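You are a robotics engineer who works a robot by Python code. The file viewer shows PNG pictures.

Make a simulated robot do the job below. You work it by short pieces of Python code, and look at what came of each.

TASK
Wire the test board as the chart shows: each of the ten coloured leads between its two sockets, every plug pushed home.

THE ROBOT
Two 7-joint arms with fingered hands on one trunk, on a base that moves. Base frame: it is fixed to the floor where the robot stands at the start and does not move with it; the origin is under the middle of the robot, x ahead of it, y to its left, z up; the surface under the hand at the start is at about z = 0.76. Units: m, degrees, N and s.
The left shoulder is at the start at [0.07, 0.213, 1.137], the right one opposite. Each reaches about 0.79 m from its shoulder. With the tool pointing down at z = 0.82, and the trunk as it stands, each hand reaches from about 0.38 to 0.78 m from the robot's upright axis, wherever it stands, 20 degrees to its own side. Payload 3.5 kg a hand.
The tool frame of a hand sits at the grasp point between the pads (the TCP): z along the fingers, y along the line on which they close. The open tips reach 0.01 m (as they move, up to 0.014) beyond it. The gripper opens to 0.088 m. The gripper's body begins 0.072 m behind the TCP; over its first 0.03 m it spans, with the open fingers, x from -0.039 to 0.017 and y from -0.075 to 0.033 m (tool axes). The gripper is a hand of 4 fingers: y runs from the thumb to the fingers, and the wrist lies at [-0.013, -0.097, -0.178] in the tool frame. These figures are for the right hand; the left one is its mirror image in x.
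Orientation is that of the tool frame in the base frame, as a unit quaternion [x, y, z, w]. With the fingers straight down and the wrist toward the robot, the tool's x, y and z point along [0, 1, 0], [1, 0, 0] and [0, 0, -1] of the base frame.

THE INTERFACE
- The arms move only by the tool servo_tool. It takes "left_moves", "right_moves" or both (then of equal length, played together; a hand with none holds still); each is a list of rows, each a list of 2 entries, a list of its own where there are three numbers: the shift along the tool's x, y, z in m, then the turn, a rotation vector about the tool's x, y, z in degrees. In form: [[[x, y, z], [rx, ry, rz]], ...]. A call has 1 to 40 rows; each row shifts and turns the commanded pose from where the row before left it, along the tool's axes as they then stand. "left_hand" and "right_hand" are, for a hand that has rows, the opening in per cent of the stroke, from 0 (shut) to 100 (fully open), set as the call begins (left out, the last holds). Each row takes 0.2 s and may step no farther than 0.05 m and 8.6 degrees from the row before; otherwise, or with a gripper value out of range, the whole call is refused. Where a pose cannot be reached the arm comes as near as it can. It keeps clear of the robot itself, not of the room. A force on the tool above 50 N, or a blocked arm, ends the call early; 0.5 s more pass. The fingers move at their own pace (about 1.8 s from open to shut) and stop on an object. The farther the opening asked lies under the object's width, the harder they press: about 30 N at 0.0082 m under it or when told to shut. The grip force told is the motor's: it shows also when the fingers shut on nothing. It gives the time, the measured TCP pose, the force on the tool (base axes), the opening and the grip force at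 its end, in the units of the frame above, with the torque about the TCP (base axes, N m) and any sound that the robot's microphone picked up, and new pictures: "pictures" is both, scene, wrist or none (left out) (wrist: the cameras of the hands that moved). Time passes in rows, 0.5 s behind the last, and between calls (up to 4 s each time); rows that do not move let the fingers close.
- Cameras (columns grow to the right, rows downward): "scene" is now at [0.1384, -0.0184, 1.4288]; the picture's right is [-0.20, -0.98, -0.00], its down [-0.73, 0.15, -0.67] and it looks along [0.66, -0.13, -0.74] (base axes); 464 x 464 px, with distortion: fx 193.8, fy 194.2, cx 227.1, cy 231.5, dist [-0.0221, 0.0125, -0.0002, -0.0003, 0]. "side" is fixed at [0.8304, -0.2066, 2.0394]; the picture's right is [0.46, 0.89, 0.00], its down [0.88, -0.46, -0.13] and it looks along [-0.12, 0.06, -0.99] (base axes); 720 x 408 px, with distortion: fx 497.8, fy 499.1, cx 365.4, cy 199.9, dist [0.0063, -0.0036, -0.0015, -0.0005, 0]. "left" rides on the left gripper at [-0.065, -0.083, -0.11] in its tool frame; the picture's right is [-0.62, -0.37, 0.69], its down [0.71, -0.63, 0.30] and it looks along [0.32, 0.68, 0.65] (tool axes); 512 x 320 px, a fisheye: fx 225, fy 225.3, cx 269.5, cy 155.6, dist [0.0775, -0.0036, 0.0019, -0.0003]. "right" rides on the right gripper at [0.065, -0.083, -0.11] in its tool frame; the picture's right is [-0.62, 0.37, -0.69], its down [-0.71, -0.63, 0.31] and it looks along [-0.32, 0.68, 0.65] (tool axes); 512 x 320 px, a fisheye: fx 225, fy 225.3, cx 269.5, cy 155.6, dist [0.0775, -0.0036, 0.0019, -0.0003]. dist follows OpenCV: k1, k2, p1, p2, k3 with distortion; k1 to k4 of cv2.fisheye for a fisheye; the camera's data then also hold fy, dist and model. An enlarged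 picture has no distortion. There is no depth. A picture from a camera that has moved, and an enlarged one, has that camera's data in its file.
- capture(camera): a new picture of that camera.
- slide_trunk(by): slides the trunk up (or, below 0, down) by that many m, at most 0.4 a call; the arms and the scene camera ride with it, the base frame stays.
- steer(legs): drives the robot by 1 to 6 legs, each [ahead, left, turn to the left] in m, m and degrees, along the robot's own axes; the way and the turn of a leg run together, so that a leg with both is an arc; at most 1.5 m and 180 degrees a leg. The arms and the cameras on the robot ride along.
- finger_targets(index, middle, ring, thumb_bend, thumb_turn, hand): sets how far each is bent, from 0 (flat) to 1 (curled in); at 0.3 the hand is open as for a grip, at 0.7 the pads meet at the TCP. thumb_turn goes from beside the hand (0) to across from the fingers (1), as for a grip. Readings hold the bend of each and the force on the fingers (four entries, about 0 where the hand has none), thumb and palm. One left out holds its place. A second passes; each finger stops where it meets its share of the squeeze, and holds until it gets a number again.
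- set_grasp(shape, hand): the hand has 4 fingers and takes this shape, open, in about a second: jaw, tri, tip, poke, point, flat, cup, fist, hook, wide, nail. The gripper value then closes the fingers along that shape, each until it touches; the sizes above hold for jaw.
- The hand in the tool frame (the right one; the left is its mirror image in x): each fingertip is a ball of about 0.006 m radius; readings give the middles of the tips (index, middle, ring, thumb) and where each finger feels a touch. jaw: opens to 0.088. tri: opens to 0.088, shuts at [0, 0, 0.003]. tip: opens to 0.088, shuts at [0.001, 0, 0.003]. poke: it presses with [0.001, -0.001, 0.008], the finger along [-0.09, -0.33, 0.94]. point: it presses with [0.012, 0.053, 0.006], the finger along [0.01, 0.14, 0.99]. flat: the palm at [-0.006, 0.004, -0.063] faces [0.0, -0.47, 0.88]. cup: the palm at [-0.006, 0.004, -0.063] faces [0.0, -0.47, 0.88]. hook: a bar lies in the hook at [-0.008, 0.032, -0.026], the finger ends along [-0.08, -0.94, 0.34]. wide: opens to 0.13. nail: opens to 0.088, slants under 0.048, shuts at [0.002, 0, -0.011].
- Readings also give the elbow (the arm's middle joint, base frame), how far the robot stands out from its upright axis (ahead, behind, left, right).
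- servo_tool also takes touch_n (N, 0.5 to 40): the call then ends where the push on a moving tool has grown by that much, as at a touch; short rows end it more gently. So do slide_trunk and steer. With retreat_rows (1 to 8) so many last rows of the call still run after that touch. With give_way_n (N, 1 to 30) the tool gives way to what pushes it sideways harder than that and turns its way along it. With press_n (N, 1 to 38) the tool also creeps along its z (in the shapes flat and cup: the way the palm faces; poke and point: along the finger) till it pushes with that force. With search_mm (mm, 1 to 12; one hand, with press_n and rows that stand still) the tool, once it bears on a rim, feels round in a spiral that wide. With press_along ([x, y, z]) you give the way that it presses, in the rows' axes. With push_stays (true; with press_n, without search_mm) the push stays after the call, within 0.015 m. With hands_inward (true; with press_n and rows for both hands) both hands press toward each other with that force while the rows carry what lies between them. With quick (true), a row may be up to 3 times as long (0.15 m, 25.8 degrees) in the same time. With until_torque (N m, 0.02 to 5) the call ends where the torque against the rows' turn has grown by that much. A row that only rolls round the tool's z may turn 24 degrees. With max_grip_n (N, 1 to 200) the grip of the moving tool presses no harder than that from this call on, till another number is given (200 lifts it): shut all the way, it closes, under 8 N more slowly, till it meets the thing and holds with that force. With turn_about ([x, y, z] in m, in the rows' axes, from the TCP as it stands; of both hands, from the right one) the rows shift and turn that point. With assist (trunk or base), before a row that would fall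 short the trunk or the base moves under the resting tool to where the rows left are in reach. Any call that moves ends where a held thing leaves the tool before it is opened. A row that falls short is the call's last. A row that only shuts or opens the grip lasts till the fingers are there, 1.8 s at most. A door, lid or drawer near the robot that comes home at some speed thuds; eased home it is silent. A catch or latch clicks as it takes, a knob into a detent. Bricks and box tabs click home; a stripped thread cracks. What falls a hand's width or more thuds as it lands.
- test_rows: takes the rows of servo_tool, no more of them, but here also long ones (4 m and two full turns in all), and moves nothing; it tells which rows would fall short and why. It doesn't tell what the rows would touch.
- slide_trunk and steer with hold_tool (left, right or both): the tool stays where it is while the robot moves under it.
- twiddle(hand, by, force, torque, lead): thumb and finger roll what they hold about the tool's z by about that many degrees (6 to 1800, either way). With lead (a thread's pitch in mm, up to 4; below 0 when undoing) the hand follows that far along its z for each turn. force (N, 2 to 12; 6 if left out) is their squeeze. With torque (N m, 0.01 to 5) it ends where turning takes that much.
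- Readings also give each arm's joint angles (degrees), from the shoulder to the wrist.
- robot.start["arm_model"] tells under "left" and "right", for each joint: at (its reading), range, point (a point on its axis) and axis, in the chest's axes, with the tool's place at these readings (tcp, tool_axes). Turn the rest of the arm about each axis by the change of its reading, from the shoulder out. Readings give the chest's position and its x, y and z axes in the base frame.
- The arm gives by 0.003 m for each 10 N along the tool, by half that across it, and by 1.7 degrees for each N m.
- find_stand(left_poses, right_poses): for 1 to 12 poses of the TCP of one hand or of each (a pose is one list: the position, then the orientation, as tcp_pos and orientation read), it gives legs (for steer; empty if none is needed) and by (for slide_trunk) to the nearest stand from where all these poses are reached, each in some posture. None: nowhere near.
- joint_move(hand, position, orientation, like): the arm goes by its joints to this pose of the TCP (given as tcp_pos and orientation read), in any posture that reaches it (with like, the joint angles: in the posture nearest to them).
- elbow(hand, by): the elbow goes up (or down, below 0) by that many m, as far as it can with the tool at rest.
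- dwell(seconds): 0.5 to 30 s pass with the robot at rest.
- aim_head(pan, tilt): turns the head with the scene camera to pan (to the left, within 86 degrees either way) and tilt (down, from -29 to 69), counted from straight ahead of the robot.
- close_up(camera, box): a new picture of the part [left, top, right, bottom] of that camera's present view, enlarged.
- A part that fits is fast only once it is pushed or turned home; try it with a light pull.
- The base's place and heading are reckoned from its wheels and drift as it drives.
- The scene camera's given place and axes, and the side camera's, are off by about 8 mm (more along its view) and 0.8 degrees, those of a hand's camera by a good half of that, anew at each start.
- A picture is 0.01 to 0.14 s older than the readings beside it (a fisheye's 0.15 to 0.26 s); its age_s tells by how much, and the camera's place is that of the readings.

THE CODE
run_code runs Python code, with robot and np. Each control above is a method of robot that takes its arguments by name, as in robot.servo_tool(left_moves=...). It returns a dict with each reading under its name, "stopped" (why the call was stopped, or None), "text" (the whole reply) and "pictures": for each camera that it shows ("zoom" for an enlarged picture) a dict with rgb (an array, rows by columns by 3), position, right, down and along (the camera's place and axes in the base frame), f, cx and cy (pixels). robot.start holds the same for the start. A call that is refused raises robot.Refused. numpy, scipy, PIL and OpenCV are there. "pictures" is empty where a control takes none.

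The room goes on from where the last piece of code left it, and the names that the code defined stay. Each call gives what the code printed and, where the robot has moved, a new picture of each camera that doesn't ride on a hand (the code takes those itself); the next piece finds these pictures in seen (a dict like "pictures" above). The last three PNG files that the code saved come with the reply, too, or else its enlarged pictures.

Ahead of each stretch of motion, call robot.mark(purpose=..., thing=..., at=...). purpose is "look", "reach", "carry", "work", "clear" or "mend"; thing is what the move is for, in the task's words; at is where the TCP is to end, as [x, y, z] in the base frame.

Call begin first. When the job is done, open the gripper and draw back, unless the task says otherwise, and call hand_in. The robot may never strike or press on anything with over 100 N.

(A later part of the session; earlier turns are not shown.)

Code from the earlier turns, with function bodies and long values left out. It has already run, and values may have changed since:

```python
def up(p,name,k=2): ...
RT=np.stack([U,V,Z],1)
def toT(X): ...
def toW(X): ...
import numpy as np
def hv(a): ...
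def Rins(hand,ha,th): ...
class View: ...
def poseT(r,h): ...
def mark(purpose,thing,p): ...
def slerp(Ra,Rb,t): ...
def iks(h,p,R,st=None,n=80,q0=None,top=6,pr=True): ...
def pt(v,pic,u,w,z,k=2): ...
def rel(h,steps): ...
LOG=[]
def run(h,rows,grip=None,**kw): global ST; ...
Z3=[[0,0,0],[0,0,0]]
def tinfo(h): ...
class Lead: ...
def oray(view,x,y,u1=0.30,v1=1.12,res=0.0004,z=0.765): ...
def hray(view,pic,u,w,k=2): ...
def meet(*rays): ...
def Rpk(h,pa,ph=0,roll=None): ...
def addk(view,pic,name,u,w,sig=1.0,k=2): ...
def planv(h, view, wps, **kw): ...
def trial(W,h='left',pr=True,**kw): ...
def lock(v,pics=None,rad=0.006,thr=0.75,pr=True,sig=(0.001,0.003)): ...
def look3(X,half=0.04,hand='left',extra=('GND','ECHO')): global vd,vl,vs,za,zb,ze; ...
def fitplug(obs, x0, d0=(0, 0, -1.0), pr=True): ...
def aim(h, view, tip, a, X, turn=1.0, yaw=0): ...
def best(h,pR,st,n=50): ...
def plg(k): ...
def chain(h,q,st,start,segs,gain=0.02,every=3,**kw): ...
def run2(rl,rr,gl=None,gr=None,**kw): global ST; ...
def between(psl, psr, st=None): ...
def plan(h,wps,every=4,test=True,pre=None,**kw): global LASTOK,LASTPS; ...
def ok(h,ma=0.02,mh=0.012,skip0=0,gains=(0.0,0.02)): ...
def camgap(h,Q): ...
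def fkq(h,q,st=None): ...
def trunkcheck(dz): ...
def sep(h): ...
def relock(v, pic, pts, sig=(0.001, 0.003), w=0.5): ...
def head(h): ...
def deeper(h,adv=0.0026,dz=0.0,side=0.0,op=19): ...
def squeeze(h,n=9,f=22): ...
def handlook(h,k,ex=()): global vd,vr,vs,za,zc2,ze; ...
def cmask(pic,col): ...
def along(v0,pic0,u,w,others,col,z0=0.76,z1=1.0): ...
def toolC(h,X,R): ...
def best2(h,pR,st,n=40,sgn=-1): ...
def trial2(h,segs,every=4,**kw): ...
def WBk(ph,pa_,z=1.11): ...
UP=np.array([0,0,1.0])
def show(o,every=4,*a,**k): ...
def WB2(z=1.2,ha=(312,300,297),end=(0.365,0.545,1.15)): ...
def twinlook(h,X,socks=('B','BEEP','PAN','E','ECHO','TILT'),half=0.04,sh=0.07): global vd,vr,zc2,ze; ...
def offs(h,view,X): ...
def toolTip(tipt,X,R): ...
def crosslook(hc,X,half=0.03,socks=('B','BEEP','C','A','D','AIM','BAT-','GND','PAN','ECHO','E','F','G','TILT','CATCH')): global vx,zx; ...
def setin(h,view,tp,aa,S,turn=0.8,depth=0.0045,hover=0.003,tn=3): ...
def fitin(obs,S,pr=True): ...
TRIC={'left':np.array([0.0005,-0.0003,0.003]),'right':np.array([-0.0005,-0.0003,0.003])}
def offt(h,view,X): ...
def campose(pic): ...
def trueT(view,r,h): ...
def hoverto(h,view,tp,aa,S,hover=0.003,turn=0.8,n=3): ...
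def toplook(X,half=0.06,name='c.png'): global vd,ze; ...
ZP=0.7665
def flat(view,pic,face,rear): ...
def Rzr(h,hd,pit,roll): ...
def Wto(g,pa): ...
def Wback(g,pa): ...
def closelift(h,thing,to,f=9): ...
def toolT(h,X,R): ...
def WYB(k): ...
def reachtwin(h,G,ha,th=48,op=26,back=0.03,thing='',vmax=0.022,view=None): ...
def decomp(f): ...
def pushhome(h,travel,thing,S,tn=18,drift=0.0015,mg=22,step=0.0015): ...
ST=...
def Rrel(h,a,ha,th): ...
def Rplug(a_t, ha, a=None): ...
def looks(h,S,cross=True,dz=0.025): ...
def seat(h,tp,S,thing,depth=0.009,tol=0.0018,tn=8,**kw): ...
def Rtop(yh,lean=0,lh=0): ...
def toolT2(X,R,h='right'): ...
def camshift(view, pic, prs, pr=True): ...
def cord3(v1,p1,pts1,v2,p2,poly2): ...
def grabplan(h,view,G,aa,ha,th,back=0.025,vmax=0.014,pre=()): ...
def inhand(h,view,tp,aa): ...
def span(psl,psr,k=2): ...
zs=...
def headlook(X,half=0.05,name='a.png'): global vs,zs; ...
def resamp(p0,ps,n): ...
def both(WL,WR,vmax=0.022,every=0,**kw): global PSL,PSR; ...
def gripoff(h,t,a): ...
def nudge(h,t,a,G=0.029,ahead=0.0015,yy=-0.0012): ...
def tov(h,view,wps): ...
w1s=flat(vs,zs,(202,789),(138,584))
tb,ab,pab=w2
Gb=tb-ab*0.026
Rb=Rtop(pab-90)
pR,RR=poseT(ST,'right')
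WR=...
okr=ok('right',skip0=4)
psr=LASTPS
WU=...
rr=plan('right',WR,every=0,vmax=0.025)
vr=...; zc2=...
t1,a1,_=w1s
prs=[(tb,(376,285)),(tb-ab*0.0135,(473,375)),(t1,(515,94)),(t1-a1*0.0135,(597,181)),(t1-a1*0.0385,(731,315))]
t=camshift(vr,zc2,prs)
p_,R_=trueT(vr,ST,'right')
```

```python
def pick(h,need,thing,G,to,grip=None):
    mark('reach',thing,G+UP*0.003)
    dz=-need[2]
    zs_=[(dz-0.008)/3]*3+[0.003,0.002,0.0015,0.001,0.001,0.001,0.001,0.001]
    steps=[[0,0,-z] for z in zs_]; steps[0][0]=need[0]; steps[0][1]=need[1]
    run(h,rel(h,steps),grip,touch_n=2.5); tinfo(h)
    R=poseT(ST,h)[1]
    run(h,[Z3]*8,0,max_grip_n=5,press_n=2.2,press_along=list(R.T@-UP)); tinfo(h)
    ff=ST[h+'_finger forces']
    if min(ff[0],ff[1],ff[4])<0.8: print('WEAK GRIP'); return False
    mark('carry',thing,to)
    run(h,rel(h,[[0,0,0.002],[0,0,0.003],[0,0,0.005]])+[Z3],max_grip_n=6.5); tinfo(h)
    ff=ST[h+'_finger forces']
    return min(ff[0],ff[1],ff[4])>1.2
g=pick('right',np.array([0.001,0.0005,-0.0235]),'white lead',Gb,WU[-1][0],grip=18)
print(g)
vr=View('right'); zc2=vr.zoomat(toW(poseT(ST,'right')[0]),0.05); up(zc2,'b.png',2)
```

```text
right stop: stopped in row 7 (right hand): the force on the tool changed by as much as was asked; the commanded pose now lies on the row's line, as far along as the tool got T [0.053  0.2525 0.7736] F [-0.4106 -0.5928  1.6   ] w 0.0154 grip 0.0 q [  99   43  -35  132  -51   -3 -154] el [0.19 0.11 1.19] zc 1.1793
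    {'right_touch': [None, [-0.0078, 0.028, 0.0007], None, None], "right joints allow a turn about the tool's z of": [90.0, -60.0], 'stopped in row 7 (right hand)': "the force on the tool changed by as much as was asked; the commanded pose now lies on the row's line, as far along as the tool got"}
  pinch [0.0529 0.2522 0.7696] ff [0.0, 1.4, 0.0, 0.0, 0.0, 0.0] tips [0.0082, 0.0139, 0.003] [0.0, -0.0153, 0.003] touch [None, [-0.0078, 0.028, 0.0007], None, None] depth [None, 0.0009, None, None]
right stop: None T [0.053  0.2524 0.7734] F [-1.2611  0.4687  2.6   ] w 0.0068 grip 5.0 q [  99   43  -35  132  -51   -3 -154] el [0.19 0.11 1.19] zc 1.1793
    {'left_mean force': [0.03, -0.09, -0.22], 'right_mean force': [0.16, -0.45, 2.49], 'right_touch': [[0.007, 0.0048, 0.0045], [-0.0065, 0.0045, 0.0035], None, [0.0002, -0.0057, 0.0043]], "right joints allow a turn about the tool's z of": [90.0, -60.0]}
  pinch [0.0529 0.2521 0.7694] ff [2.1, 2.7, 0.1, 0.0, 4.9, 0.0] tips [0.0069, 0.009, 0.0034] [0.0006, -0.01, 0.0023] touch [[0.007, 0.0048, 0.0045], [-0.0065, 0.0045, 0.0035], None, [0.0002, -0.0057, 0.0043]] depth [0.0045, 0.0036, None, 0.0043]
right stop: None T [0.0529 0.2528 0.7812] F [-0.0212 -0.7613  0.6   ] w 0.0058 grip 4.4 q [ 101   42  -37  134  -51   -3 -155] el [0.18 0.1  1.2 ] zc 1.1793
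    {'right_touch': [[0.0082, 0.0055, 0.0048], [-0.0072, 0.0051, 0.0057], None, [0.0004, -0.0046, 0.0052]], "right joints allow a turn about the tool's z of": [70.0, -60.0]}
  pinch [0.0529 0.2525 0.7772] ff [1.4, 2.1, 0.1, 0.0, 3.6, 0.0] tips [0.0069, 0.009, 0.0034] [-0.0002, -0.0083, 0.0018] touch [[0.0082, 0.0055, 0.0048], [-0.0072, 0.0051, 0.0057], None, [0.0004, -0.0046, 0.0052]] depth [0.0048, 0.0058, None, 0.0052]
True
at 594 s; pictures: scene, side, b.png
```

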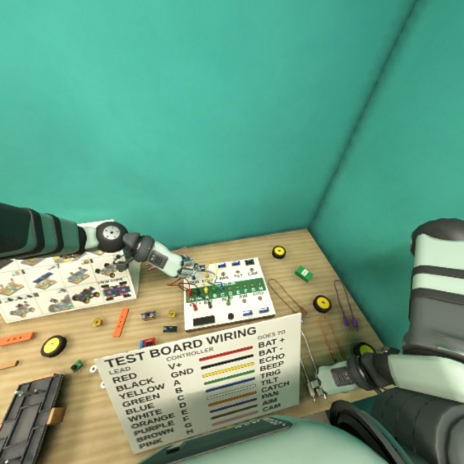

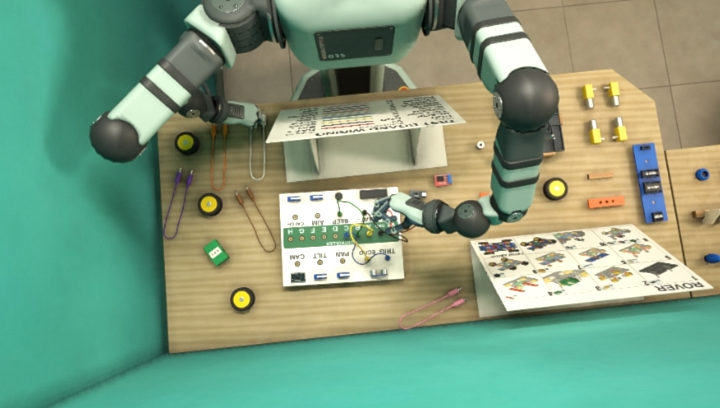

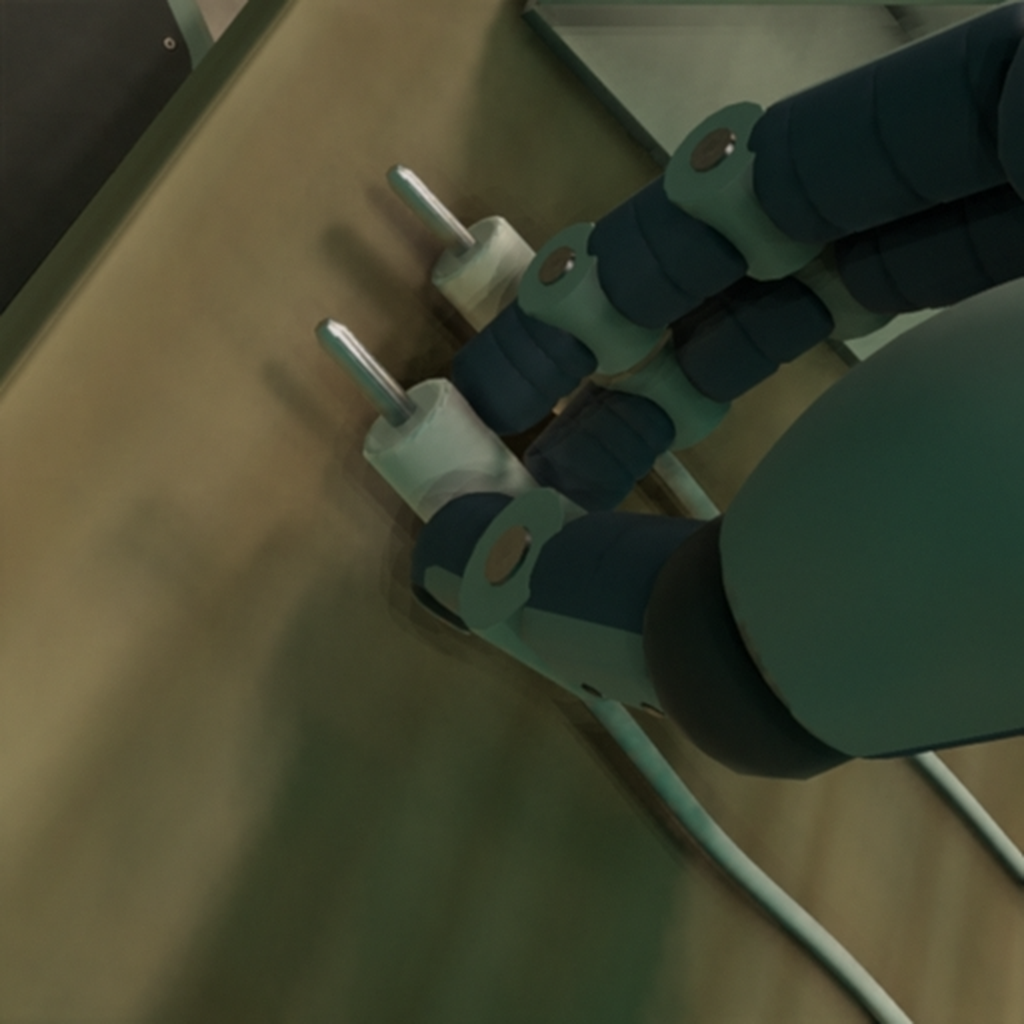

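```python
def inplane(h,view,pic,u,w,y=0.0):
    o,d=hray(view,pic,u,w); o=toT(o); d=RT.T@d
    p_,R_=trueT(view,ST,h); o=R_.T@(o-p_); d=R_.T@d
    return o+d*(y-o[1])/d[1]
for y in (0.0,0.001):
    A=inplane('right',vr,zc2,322,325,y); B=inplane('right',vr,zc2,406,416,y); print(A,B,np.linalg.norm(A-B))
print(ST['right_fingertips'])
for e in LOG:
    if e[0]=='right' and abs(poseT(e[3],'right')[0][0]-0.565)<0.002 or (e[0]=='right' and poseT(e[3],'right')[0][2]>1.0 and e[3]['time_s']>440 and e[3]['time_s']<490):
        print(round(e[3]['time_s']),np.round(poseT(e[3],'right')[0],3),e[3]['right_finger forces'],e[3].get('right_touch'),e[3]['right_grip_width'])
```

```text
[0.0276 0.     0.0061] [0.0137 0.     0.0067] 0.013899092321436891
[0.0271 0.001  0.0075] [0.013 0.001 0.008] 0.014067846224185937
[[0.0069, 0.009, 0.0034], [-0.0079, 0.0078, 0.004], [-0.0214, -0.0037, -0.054], [-0.0002, -0.0083, 0.0018]]
336 [0.565 0.27  0.769] [0.0, 0.0, 0.1, 0.1, 0.5, 0.1] [None, None, None, [-0.0055, -0.0168, 0.0097]] 0.0186
338 [0.566 0.271 0.769] [4.7, 0.0, 0.1, 0.1, 4.3, 0.1] [[-0.0008, 0.007, 0.0046], None, None, [-0.0008, -0.0063, 0.0053]] 0.0106
340 [0.566 0.271 0.778] [1.5, 0.1, 0.0, 0.0, 1.4, 0.0] [[-0.0008, 0.0059, 0.0038], None, None, [-0.0001, -0.0049, 0.003]] 0.0101
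340 [0.566 0.271 0.778] [7.3, 0.0, 0.0, 0.0, 7.3, 0.0] [[-0.0004, 0.006, 0.0032], None, None, [-0.0001, -0.0048, 0.0029]] 0.0098
437 [0.565 0.515 0.769] [0.0, 0.0, 0.0, 0.0, 0.5, 0.1] [None, None, None, [0.0024, -0.0196, 0.0095]] 0.0201
439 [0.565 0.516 0.769] [1.9, 1.4, 0.0, 0.0, 4.8, 0.1] [[0.0074, 0.0084, 0.0041], [-0.0081, 0.0067, 0.0026], None, [0.0014, -0.0078, 0.006]] 0.0123
440 [0.565 0.516 0.779] [1.5, 1.4, 0.0, 0.0, 2.9, 0.0] [[0.0074, 0.0072, 0.0031], [-0.0067, 0.0059, 0.0032], None, [0.0007, -0.0047, 0.0032]] 0.0123
442 [0.565 0.517 0.778] [2.0, 2.3, 0.1, 0.1, 4.1, 0.0] [[0.0073, 0.0072, 0.0033], [-0.0069, 0.0067, 0.0026], None, [0.0007, -0.0046, 0.0017]] 0.0122
445 [0.535 0.643 1.012] [1.8, 2.4, 0.0, 0.0, 4.2, 0.0] [[0.0066, 0.0072, 0.0033], [-0.0066, 0.0052, 0.0022], None, [0.0002, -0.0051, 0.0031]] 0.0128
454 [0.505 0.464 1.138] [2.0, 2.6, 0.0, 0.0, 4.7, 0.0] [[0.0073, 0.007, 0.0037], [-0.0075, 0.0057, 0.0026], None, [0.0007, -0.0057, 0.0031]] 0.0105
at 594 s; pictures: none, as the robot has not moved
```

```python
mark('mend','white plug',Gb+np.array([0,-0.008,0.003]))
run('right',rel('right',[[0.001,-0.005,-0.002],[0.0005,-0.003,-0.004],[0,0,-0.002]])); print(ST['stopped'])
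run('right',[Z3]+rel('right',[[0,0,-0.001]]*7),15,touch_n=2.5); tinfo('right')
R=poseT(ST,'right')[1]
run('right',[Z3]*6,0,max_grip_n=5,press_n=2.2,press_along=list(R.T@-UP)); tinfo('right')
ff=ST['right_finger forces']
if min(ff[0],ff[1],ff[4])>0.8:
    mark('carry','white lead',WU[-1][0])
    run('right',rel('right',[[0,0,0.002],[0,0,0.003],[0,0,0.005]])+[Z3],max_grip_n=6.5); tinfo('right')
vr=View('right'); zc2=vr.zoomat(toW(poseT(ST,'right')[0]),0.05); up(zc2,'b.png',2)
```

```text
right stop: stopped in row 1 (right hand): the held thing left the tool; the commanded pose is now the measured one T [0.053  0.253  0.7813] F [-0.0755 -0.3526 -0.5   ] w 0.0 grip 6.3 q [ 101   42  -37  134  -51   -3 -155] el [0.18 0.1  1.2 ] zc 1.1793
    {"right joints allow a turn about the tool's z of": [70.0, -60.0], 'stopped in row 1 (right hand)': 'the held thing left the tool; the commanded pose is now the measured one'}
stopped in row 1 (right hand): the held thing left the tool; the commanded pose is now the measured one
right stop: None T [0.0539 0.2531 0.7753] F [-0.151  -0.7051  0.3   ] w 0.0166 grip 0.1 q [ 100   43  -35  132  -51   -3 -154] el [0.19 0.11 1.19] zc 1.1793
    {"right joints allow a turn about the tool's z of": [90.0, -60.0]}
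  pinch [0.0539 0.2528 0.7713] ff [0.1, 0.0, 0.0, 0.0, 0.1, 0.0] tips [0.0069, 0.0134, 0.0024] [-0.0005, -0.013, 0.0022] touch None depth None
right stop: None T [0.0536 0.2531 0.7758] F [1.1719 0.5715 3.    ] w 0.0044 grip 5.2 q [ 100   43  -35  133  -51   -3 -154] el [0.19 0.11 1.19] zc 1.1793
    {'left_mean force': [-0.16, 0.03, 0.17], 'right_mean force': [0.61, 0.05, 2.57], 'right_touch': [[0.0073, 0.003, 0.0053], [-0.0061, 0.0022, 0.0067], None, [-0.0003, -0.0063, 0.0055]], "right joints allow a turn about the tool's z of": [90.0, -60.0]}
  pinch [0.0535 0.2528 0.7718] ff [1.5, 2.9, 0.0, 0.1, 3.5, 0.0] tips [0.0068, 0.0062, 0.003] [0.0, -0.0091, 0.0027] touch [[0.0073, 0.003, 0.0053], [-0.0061, 0.0022, 0.0067], None, [-0.0003, -0.0063, 0.0055]] depth [0.0053, 0.0067, None, 0.0055]
right stop: stopped in row 4 (right hand): the held thing left the tool; the commanded pose is now the measured one T [0.0546 0.2524 0.7825] F [0.2789 0.1104 0.2   ] w 0.0003 grip 4.9 q [ 101   42  -37  134  -51   -4 -155] el [0.19 0.11 1.2 ] zc 1.1793
    {"right joints allow a turn about the tool's z of": [70.0, -60.0], 'stopped in row 4 (right hand)': 'the held thing left the tool; the commanded pose is now the measured one'}
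  pinch [0.0546 0.2521 0.7785] ff [0.1, 0.0, 0.1, 0.0, 0.0, 0.0] tips [0.0083, 0.0032, 0.0039] [-0.0001, -0.0057, 0.0039] touch None depth None
at 600 s; pictures: scene, side, b.png
```

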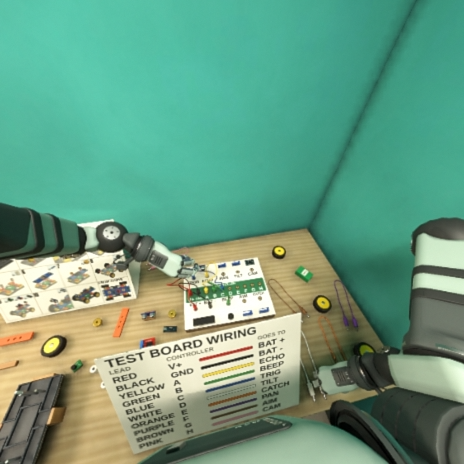

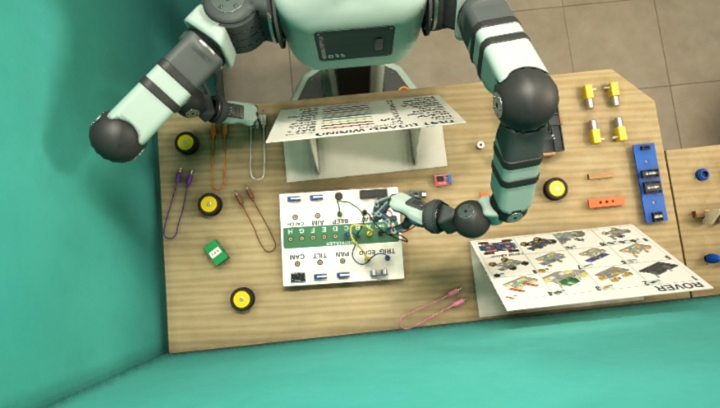

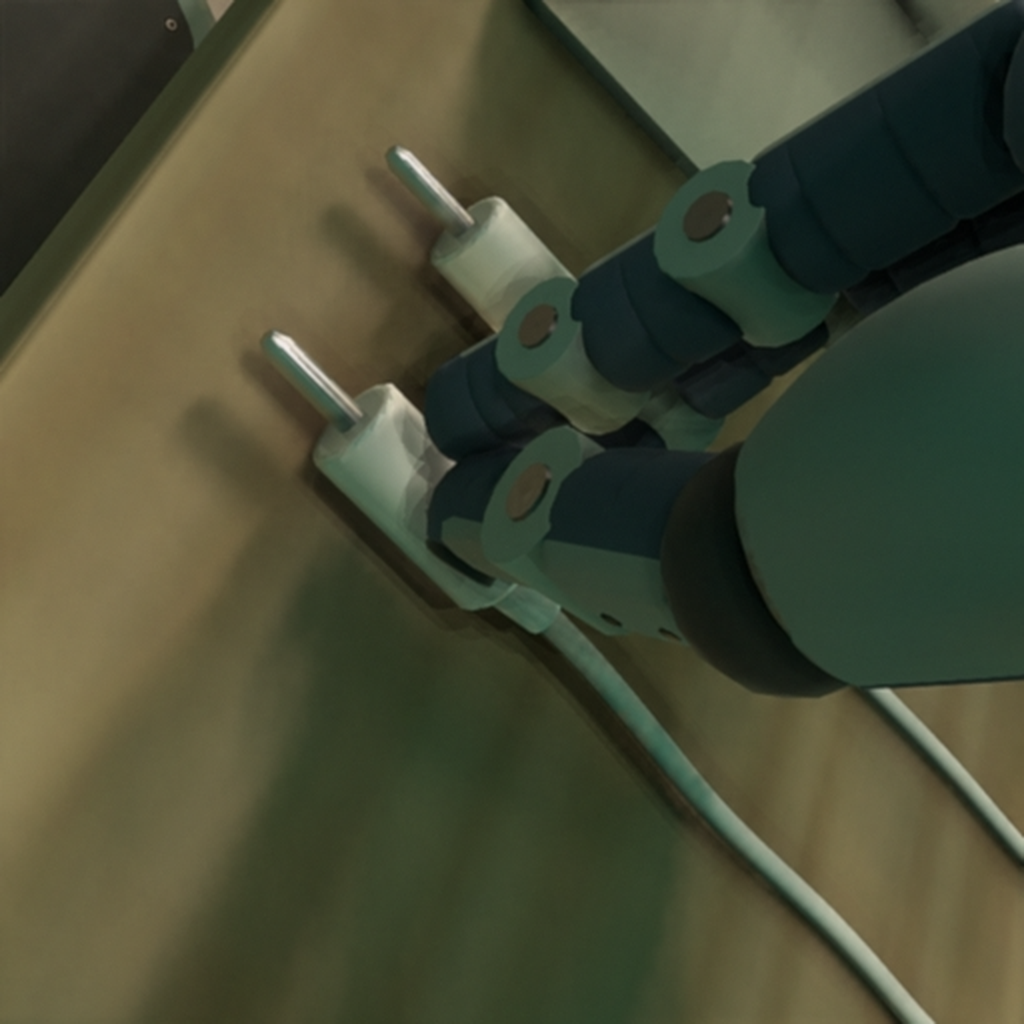

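```python
t=camshift(vr,zc2,[(t1,(392,152)),(t1-a1*0.0135,(465,234))])
A=pt(vr,zc2,268,336,ZP); B=pt(vr,zc2,355,425,ZP); C_=pt(vr,zc2,490,575,ZP); A1=pt(vr,zc2,392,152,ZP); B1=pt(vr,zc2,465,234,ZP)
print(A,B,C_,A1,B1,np.linalg.norm(A-B),np.linalg.norm(A-C_))
p_,R_=trueT(vr,ST,'right'); print(p_)
headlook(Gb,0.05)
```

```text
cam shift mm [ 1.5  0.4 -3.3] res [0.16 0.16]
[0.0274 0.2553 0.7665] [0.0416 0.2538 0.7665] [0.0661 0.2501 0.7665] [0.0287 0.2868 0.7665] [0.0428 0.2854 0.7665] 0.014284123429901653 0.03897048441155116
[0.055  0.2527 0.7832]
scene locked on ['D', 'E', 'F', 'G', 'H', 'AIM', 'CATCH', 'PAN', 'TILT', 'CAM'] err mm 0.03 d [-0.1 -0.  -0. ] [-0.    0.01 -0.01]
at 600 s; pictures: a.png
```

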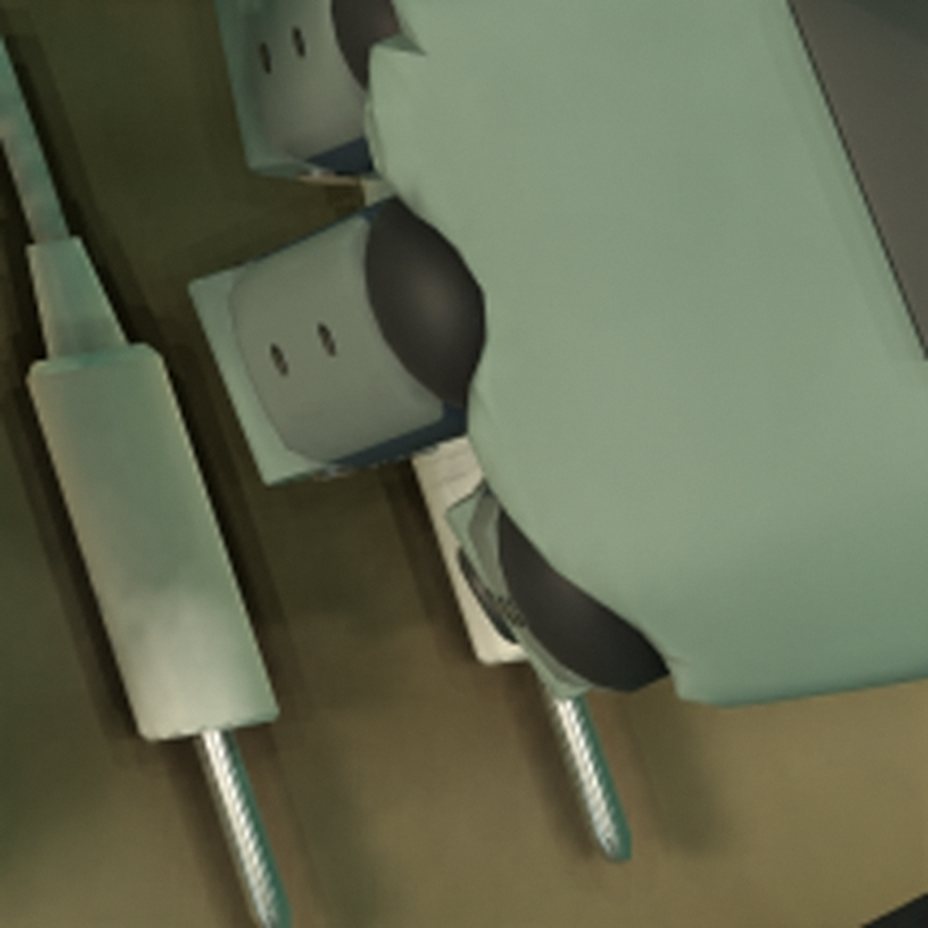

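```python
Gw=np.array([0.0538,0.2518,ZP]); yh=84
Rl=Rtop(yh,6,yh)
tgt=toolT('right',Gw-hv(yh)*0.002+UP*0.008,Rl)
rows=planv('right',vr,[tgt],every=0,vmax=0.003)
mark('mend','white plug',Gw+UP*0.003)
run('right',[Z3]*2+rows,17); print(ST['stopped'])
if not ST['stopped']:
    run('right',rel('right',[[0,0,-0.002]]*2+[[0,0,-0.001]]*8),touch_n=2.5); tinfo('right')
    print(poseT(ST,'right')[0])
    vr=View('right'); zc2=vr.zoomat(toW(poseT(ST,'right')[0]),0.04); up(zc2,'b.png',2)
```

```text
gain 0.0 arm 0.062 wallR @4 hand 0.035 chart @0 maxerr 0.000 end q [  98   47  -35  127  -53  -12 -153]
gain 0.02 arm 0.055 wallR @4 hand 0.035 chart @0 maxerr 0.000 end q [ 100   49  -35  127  -49  -12 -154]
5 rows: every row is in reach
right stop: None T [0.0522 0.2503 0.7769] F [-0.0949 -0.5753  0.1   ] w 0.0131 grip 0.0 q [  99   47  -36  128  -53  -12 -154] el [0.17 0.09 1.18] zc 1.1793
    {"right joints allow a turn about the tool's z of": [100.0, -50.0]}
None
right stop: stopped in row 6 (right hand): the force on the tool changed by as much as was asked; the commanded pose now lies on the row's line, as far along as the tool got T [0.0537 0.2497 0.7715] F [-0.1472  0.3719  0.    ] w 0.0133 grip 0.0 q [  98   47  -35  127  -53  -12 -154] el [0.17 0.09 1.18] zc 1.1792
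    {"right joints allow a turn about the tool's z of": [100.0, -50.0], 'stopped in row 6 (right hand)': "the force on the tool changed by as much as was asked; the commanded pose now lies on the row's line, as far along as the tool got"}
  pinch [0.0537 0.2498 0.7675] ff [0.0, 0.0, 0.0, 0.0, 0.0, 0.0] tips [0.0061, 0.0132, 0.0028] [0.0006, -0.0136, 0.0033] touch None depth None
[0.0537 0.2497 0.7715]
at 604 s; pictures: scene, side, b.png
```

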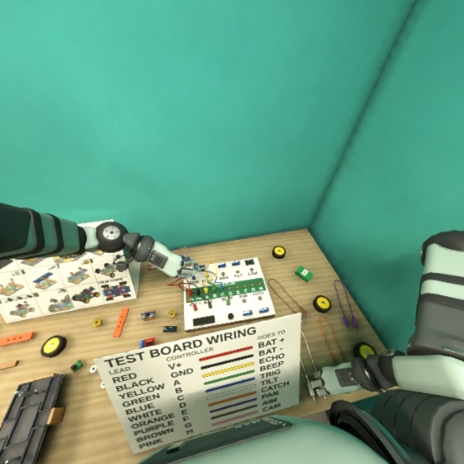

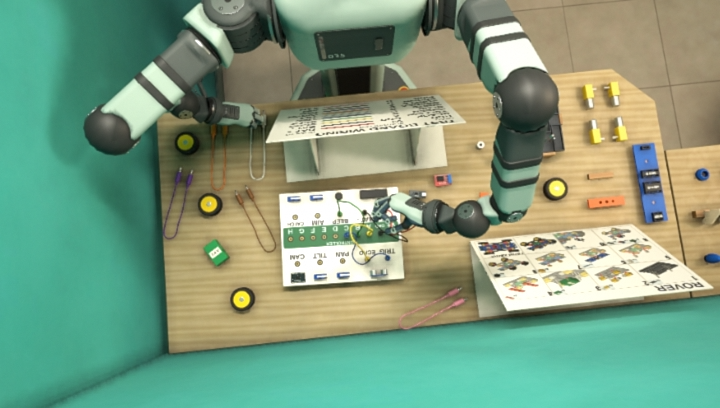

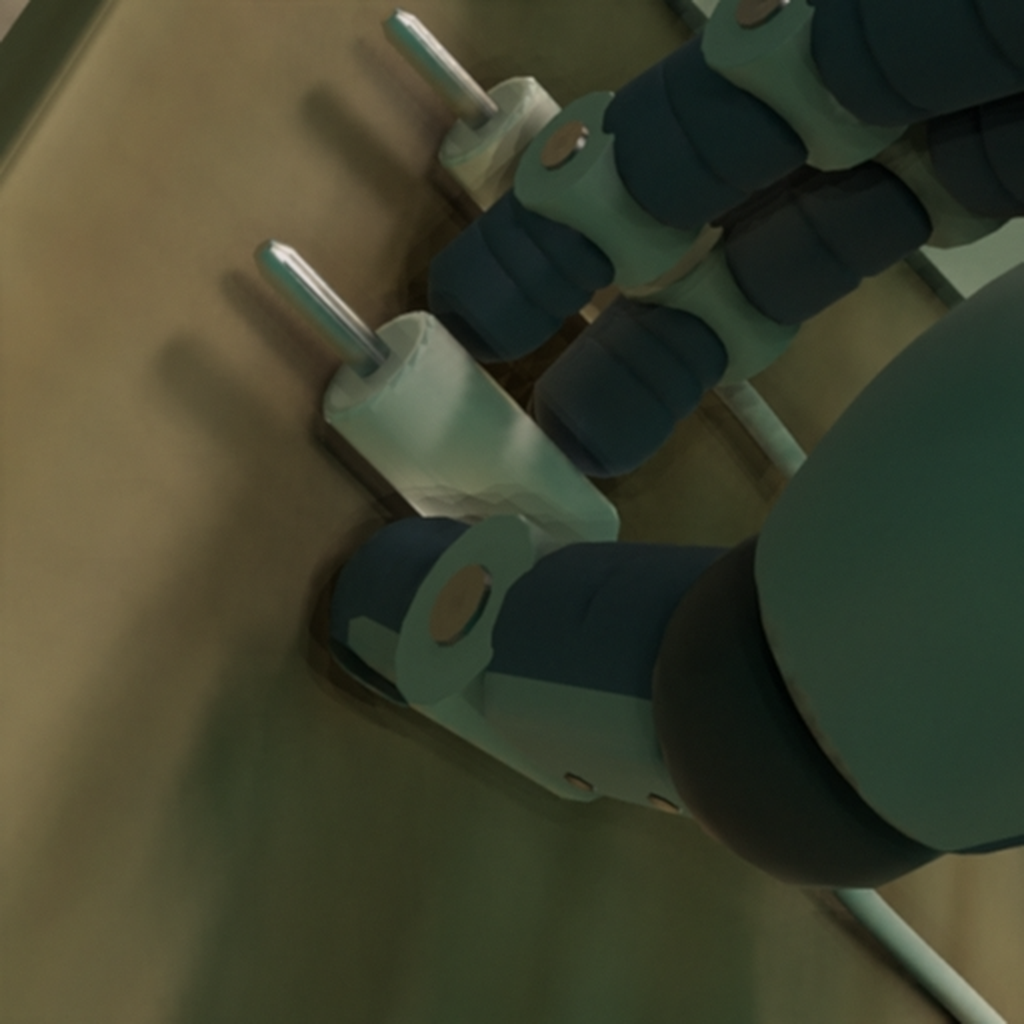

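```python
R=poseT(ST,'right')[1]
run('right',[Z3]*6,0,max_grip_n=5,press_n=2.5,press_along=list(R.T@-UP)); tinfo('right')
ff=ST['right_finger forces']
if min(ff[0],ff[1],ff[4])>0.8 and not ST['stopped']:
    mark('carry','white lead',WU[-1][0])
    run('right',rel('right',[[0,0,0.002],[0,0,0.003],[0,0,0.005]])+[Z3],max_grip_n=6); tinfo('right')
vr=View('right'); zc2=vr.zoomat(toW(poseT(ST,'right')[0]),0.04); up(zc2,'b.png',2)
```

```text
right stop: None T [0.0535 0.2496 0.7712] F [0.4106 0.5928 1.9   ] w 0.0059 grip 5.0 q [  98   47  -35  127  -53  -12 -154] el [0.17 0.09 1.18] zc 1.1793
    {'left_mean force': [-0.01, 0.03, 0.17], 'right_mean force': [-0.16, -0.13, 2.02], 'right_touch': [[0.0071, 0.0051, 0.004], [-0.0067, 0.0047, 0.0038], None, [-0.0001, -0.0055, 0.0037]], "right joints allow a turn about the tool's z of": [110.0, -50.0]}
  pinch [0.0535 0.2497 0.7672] ff [2.8, 2.9, 0.0, 0.1, 5.4, 0.0] tips [0.0074, 0.0084, 0.004] [0.0001, -0.01, 0.0029] touch [[0.0071, 0.0051, 0.004], [-0.0067, 0.0047, 0.0038], None, [-0.0001, -0.0055, 0.0037]] depth [0.0035, 0.0033, None, 0.0042]
right stop: None T [0.0521 0.2492 0.7802] F [0.3002 0.8717 0.1   ] w 0.0066 grip 6.2 q [ 100   46  -37  128  -53  -12 -154] el [0.17 0.09 1.19] zc 1.1793
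    {'right_touch': [[0.0083, 0.005, 0.0038], [-0.0078, 0.0056, 0.004], None, [-0.0002, -0.0059, 0.0039]], "right joints allow a turn about the tool's z of": [90.0, -50.0]}
  pinch [0.0521 0.2493 0.7762] ff [3.2, 2.8, 0.1, 0.0, 5.9, 0.0] tips [0.0085, 0.0097, 0.003] [-0.0001, -0.0102, 0.0013] touch [[0.0083, 0.005, 0.0038], [-0.0078, 0.0056, 0.004], None, [-0.0002, -0.0059, 0.0039]] depth [0.0033, 0.0034, None, 0.0045]
at 607 s; pictures: scene, side, b.png
```

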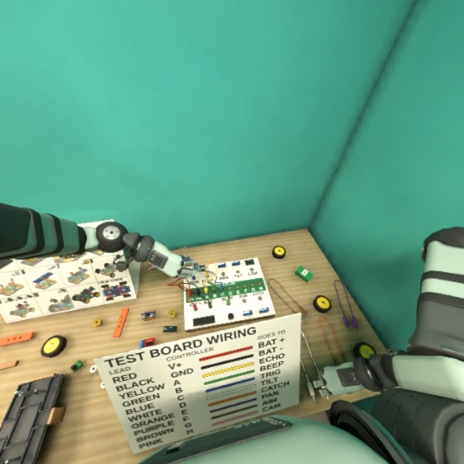

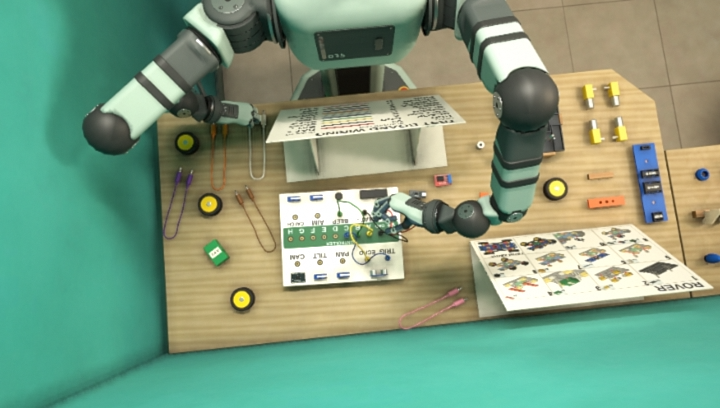

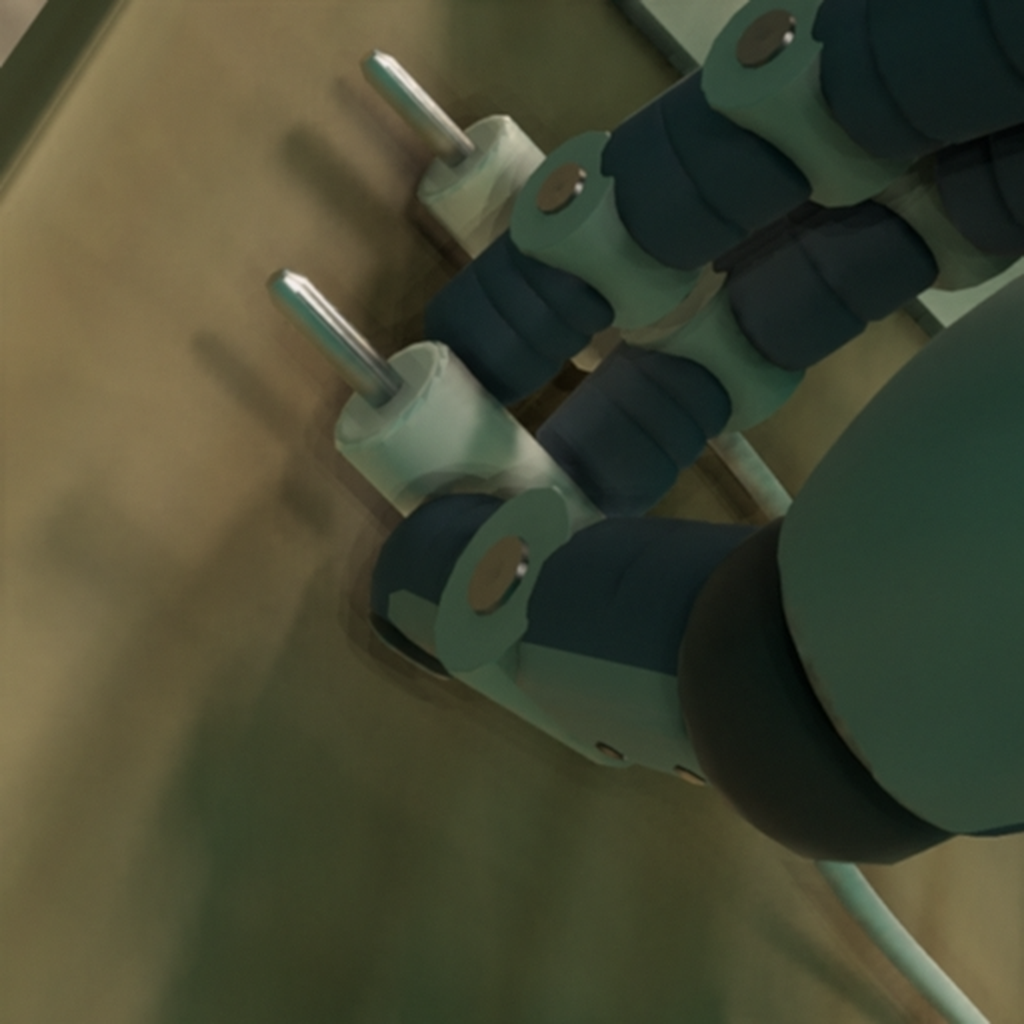

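```python
WU=[(np.array([0.06,0.25,0.802]),Rl),(np.array([0.11,0.25,0.88]),Rtop(85,15,160)),(np.array([0.155,0.25,0.98]),Rtop(85,25,160)),(np.array([0.18,0.255,1.09]),Rtop(85,25,140)),(np.array([0.25,0.30,1.185]),Rtop(85,28,110)),(np.array([0.36,0.415,1.22]),Rtop(85,40,75))]
rr=plan('right',WU,every=5,vmax=0.022)
for p in ([0.435,0.42,1.035],[0.435,0.43,1.17]):
    for ha in (302,312): print(p,ha); iks('left',np.array(p),Rins('left',ha,48),top=1,q0=ST['left_joint angles'])
if ok('right') and between([],LASTPS)>0.03:
    mark('carry','white lead',WU[-1][0])
    run('right',rr+[Z3]*2); print(ST['stopped']); tinfo('right')
    headlook(np.array([0.42,0.42,1.07]),0.2)
```

```text
gain 0.0 arm 0.064 wallR @0 hand 0.040 chart @6 maxerr 0.000 end q [156  26  -8 104 -73 -31 -54]
   0 [0.054 0.249 0.785] q [ 101   46  -37  129  -52  -12 -154] e 0.000 arm 0.062 wallR hand 0.041 chart self 0.16
   5 [0.101 0.25  0.866] q [ 123   29  -44  134  -45  -26 -130] e 0.000 arm 0.101 wallR hand 0.040 chart self 0.12
   10 [0.147 0.25  0.957] q [ 141   22  -43  127  -44  -50 -103] e 0.000 arm 0.100 wallR hand 0.041 chart self 0.10
   15 [0.172 0.253 1.06 ] q [156  21 -47 123 -61 -65 -81] e 0.000 arm 0.080 wallR hand 0.062 chart self 0.10
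   20 [0.214 0.274 1.151] q [167  30 -37 113 -79 -67 -49] e 0.000 arm 0.063 wallR hand 0.110 wallR self 0.12
   25 [0.281 0.327 1.201] q [166  34 -20 107 -76 -55 -43] e 0.000 arm 0.091 wallR hand 0.146 wallR self 0.12
   30 [0.347 0.4   1.219] q [160  37  -1 107 -59 -40 -56] e 0.000 arm 0.111 wallR hand 0.206 wallR self 0.13
   32 [0.36  0.415 1.22 ] q [157  39   5 107 -52 -38 -61] e 0.000 arm 0.104 wallR hand 0.219 chart self 0.13
gain 0.02 arm 0.062 wallR @0 hand 0.040 chart @6 maxerr 0.000 end q [157  39   5 107 -52 -38 -61]
33 rows: every row is in reach
[0.435, 0.42, 1.035] 302
  ik [ 117    2   28   73  -43  -39 -122] jm 25 cl 0.143 chart self 0.05 [0.26 0.74 1.29]
[0.435, 0.42, 1.035] 312
  ik [ 122    2   27   84  -37  -26 -121] jm 25 cl 0.155 chart self 0.05 [0.25 0.74 1.32]
[0.435, 0.43, 1.17] 302
  ik [ 127    5   34   67  -48  -51 -105] jm 28 cl 0.150 wallB self 0.05 [0.23 0.75 1.34]
[0.435, 0.43, 1.17] 312
  ik [ 136    3   27   78  -46  -36 -103] jm 26 cl 0.170 chart self 0.04 [0.21 0.75 1.37]
arms apart 0.193 @32
right stop: None T [0.3585 0.4164 1.2208] F [-0.2945  0.7438 -1.1   ] w 0.0065 grip 5.8 q [158  29  -6 106 -69 -33 -55] el [0.1  0.17 1.4 ] zc 1.1796
    {'left_mean force': [0.27, 0.15, -0.55], 'right_mean force': [0.03, 0.06, -0.18], 'right_touch': [[0.0082, 0.0055, 0.0049], [-0.0075, 0.0053, 0.0054], None, [-0.0001, -0.0063, 0.0041]], "right joints allow a turn about the tool's z of": [70.0, -60.0]}
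None
  pinch [0.3591 0.4186 1.2176] ff [2.8, 2.2, 0.0, 0.0, 5.4, 0.1] tips [0.0085, 0.0097, 0.003] [-0.0001, -0.0102, 0.0013] touch [[0.0082, 0.0055, 0.0049], [-0.0075, 0.0053, 0.0054], None, [-0.0001, -0.0063, 0.0041]] depth [0.0011, -0.0001, None, 0.0071]
scene locked on ['H', 'AIM', 'D', 'E', 'F', 'G', 'CATCH', 'PAN', 'TILT', 'CAM'] err mm 0.07 d [-0.1 -0.  -0.1] [ 0.    0.03 -0.02]
at 616 s; pictures: scene, side, a.png
```

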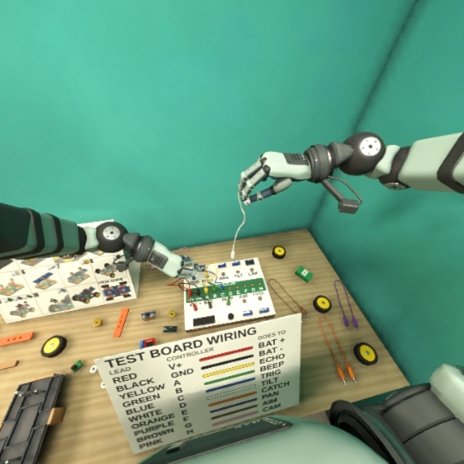

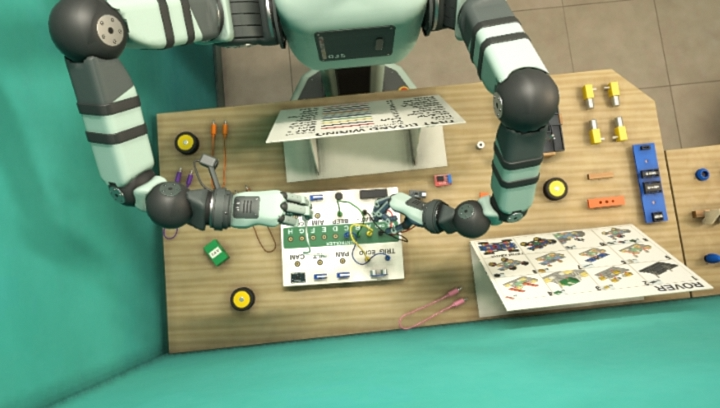

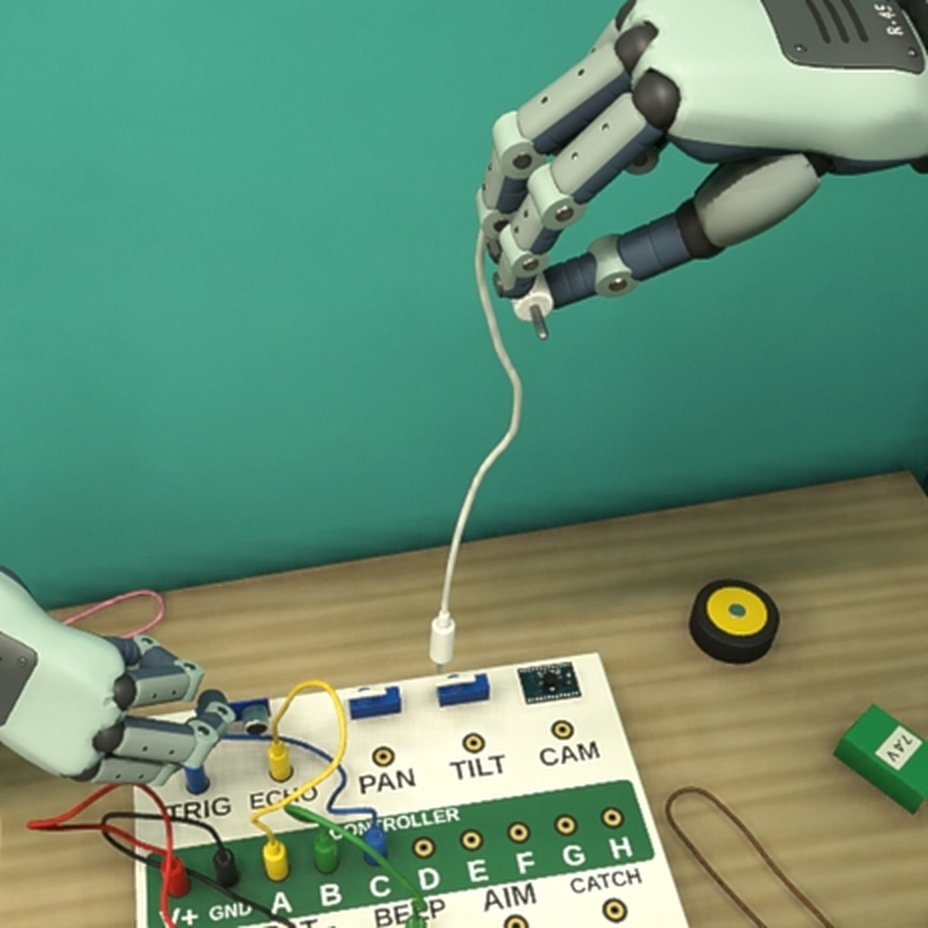

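```python
X=np.array([0.43,0.42,1.0])
headlook(X,0.075); crosslook('left',X,0.075); up(zx,'b.png',2); up(zs,'a.png',2); toplook(X,0.04)
print(decomp(cord3))
```

```text
scene locked on ['D', 'E', 'F', 'G', 'H', 'AIM', 'CATCH', 'PAN', 'TILT', 'CAM'] err mm 0.03 d [-0.1 -0.   0. ] [-0.01  0.01 -0.01]
left locked on ['AIM', 'F', 'CATCH'] err mm 0.06 d [-0.1 -0.8  0.1] [-0.08  0.06  0.01]
side locked on ['D', 'E', 'F', 'G', 'H', 'AIM', 'PAN', 'TILT', 'CAM'] err mm 0.05 d [0.  0.  0.1] [-0.   -0.01  0.02]
poly2=np.array(poly2,float); i=each(range((len(poly2)-1)));   append np.linspace(poly2[i],poly2[(i+1)],40); <JUMP_BACKWARD to L1>; range((len(poly2)-1)); i=i; dense=np.concatenate([]); q=each(dense); <CALL_INTRINSIC_1 INTRINSIC_LIST_TO_TUPLE>; <CALL_FUNCTION_EX >;   append [v2,p2]+q; <JUMP_BACKWARD to L3>; hray; r2=dense; q=[]; out=[]; q=each(pts1); <CALL_INTRINSIC_1 INTRINSIC_LIST_TO_TUPLE>; <CALL_FUNCTION_EX >; r1=[v1,p1]+q; r=each(r2);   append abs((np.dot((r[0]-r1[0]),np.cross(r1[1],r[1]))/np.linalg.norm(np.cross(r1[1],r[1])))); <JUMP_BACKWARD to L6>; r2; ds=[]; r=r; j=int(np.argmin(ds)); out.append(meet(r1,r2[j])[0]); print(q,np.round(dense[j]),out[-1],('%.1f'%(1000*ds[j]))); <JUMP_BACKWARD to L5>; hray; return np.array(out); q; <SWAP>; i=pts1; <RERAISE >; <SWAP>; ?; <SWAP>; q=?; <RERAISE >; <SWAP>; ?; <SWAP>; r=?; <RERAISE >
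at 616 s; pictures: b.png, a.png, c.png
```

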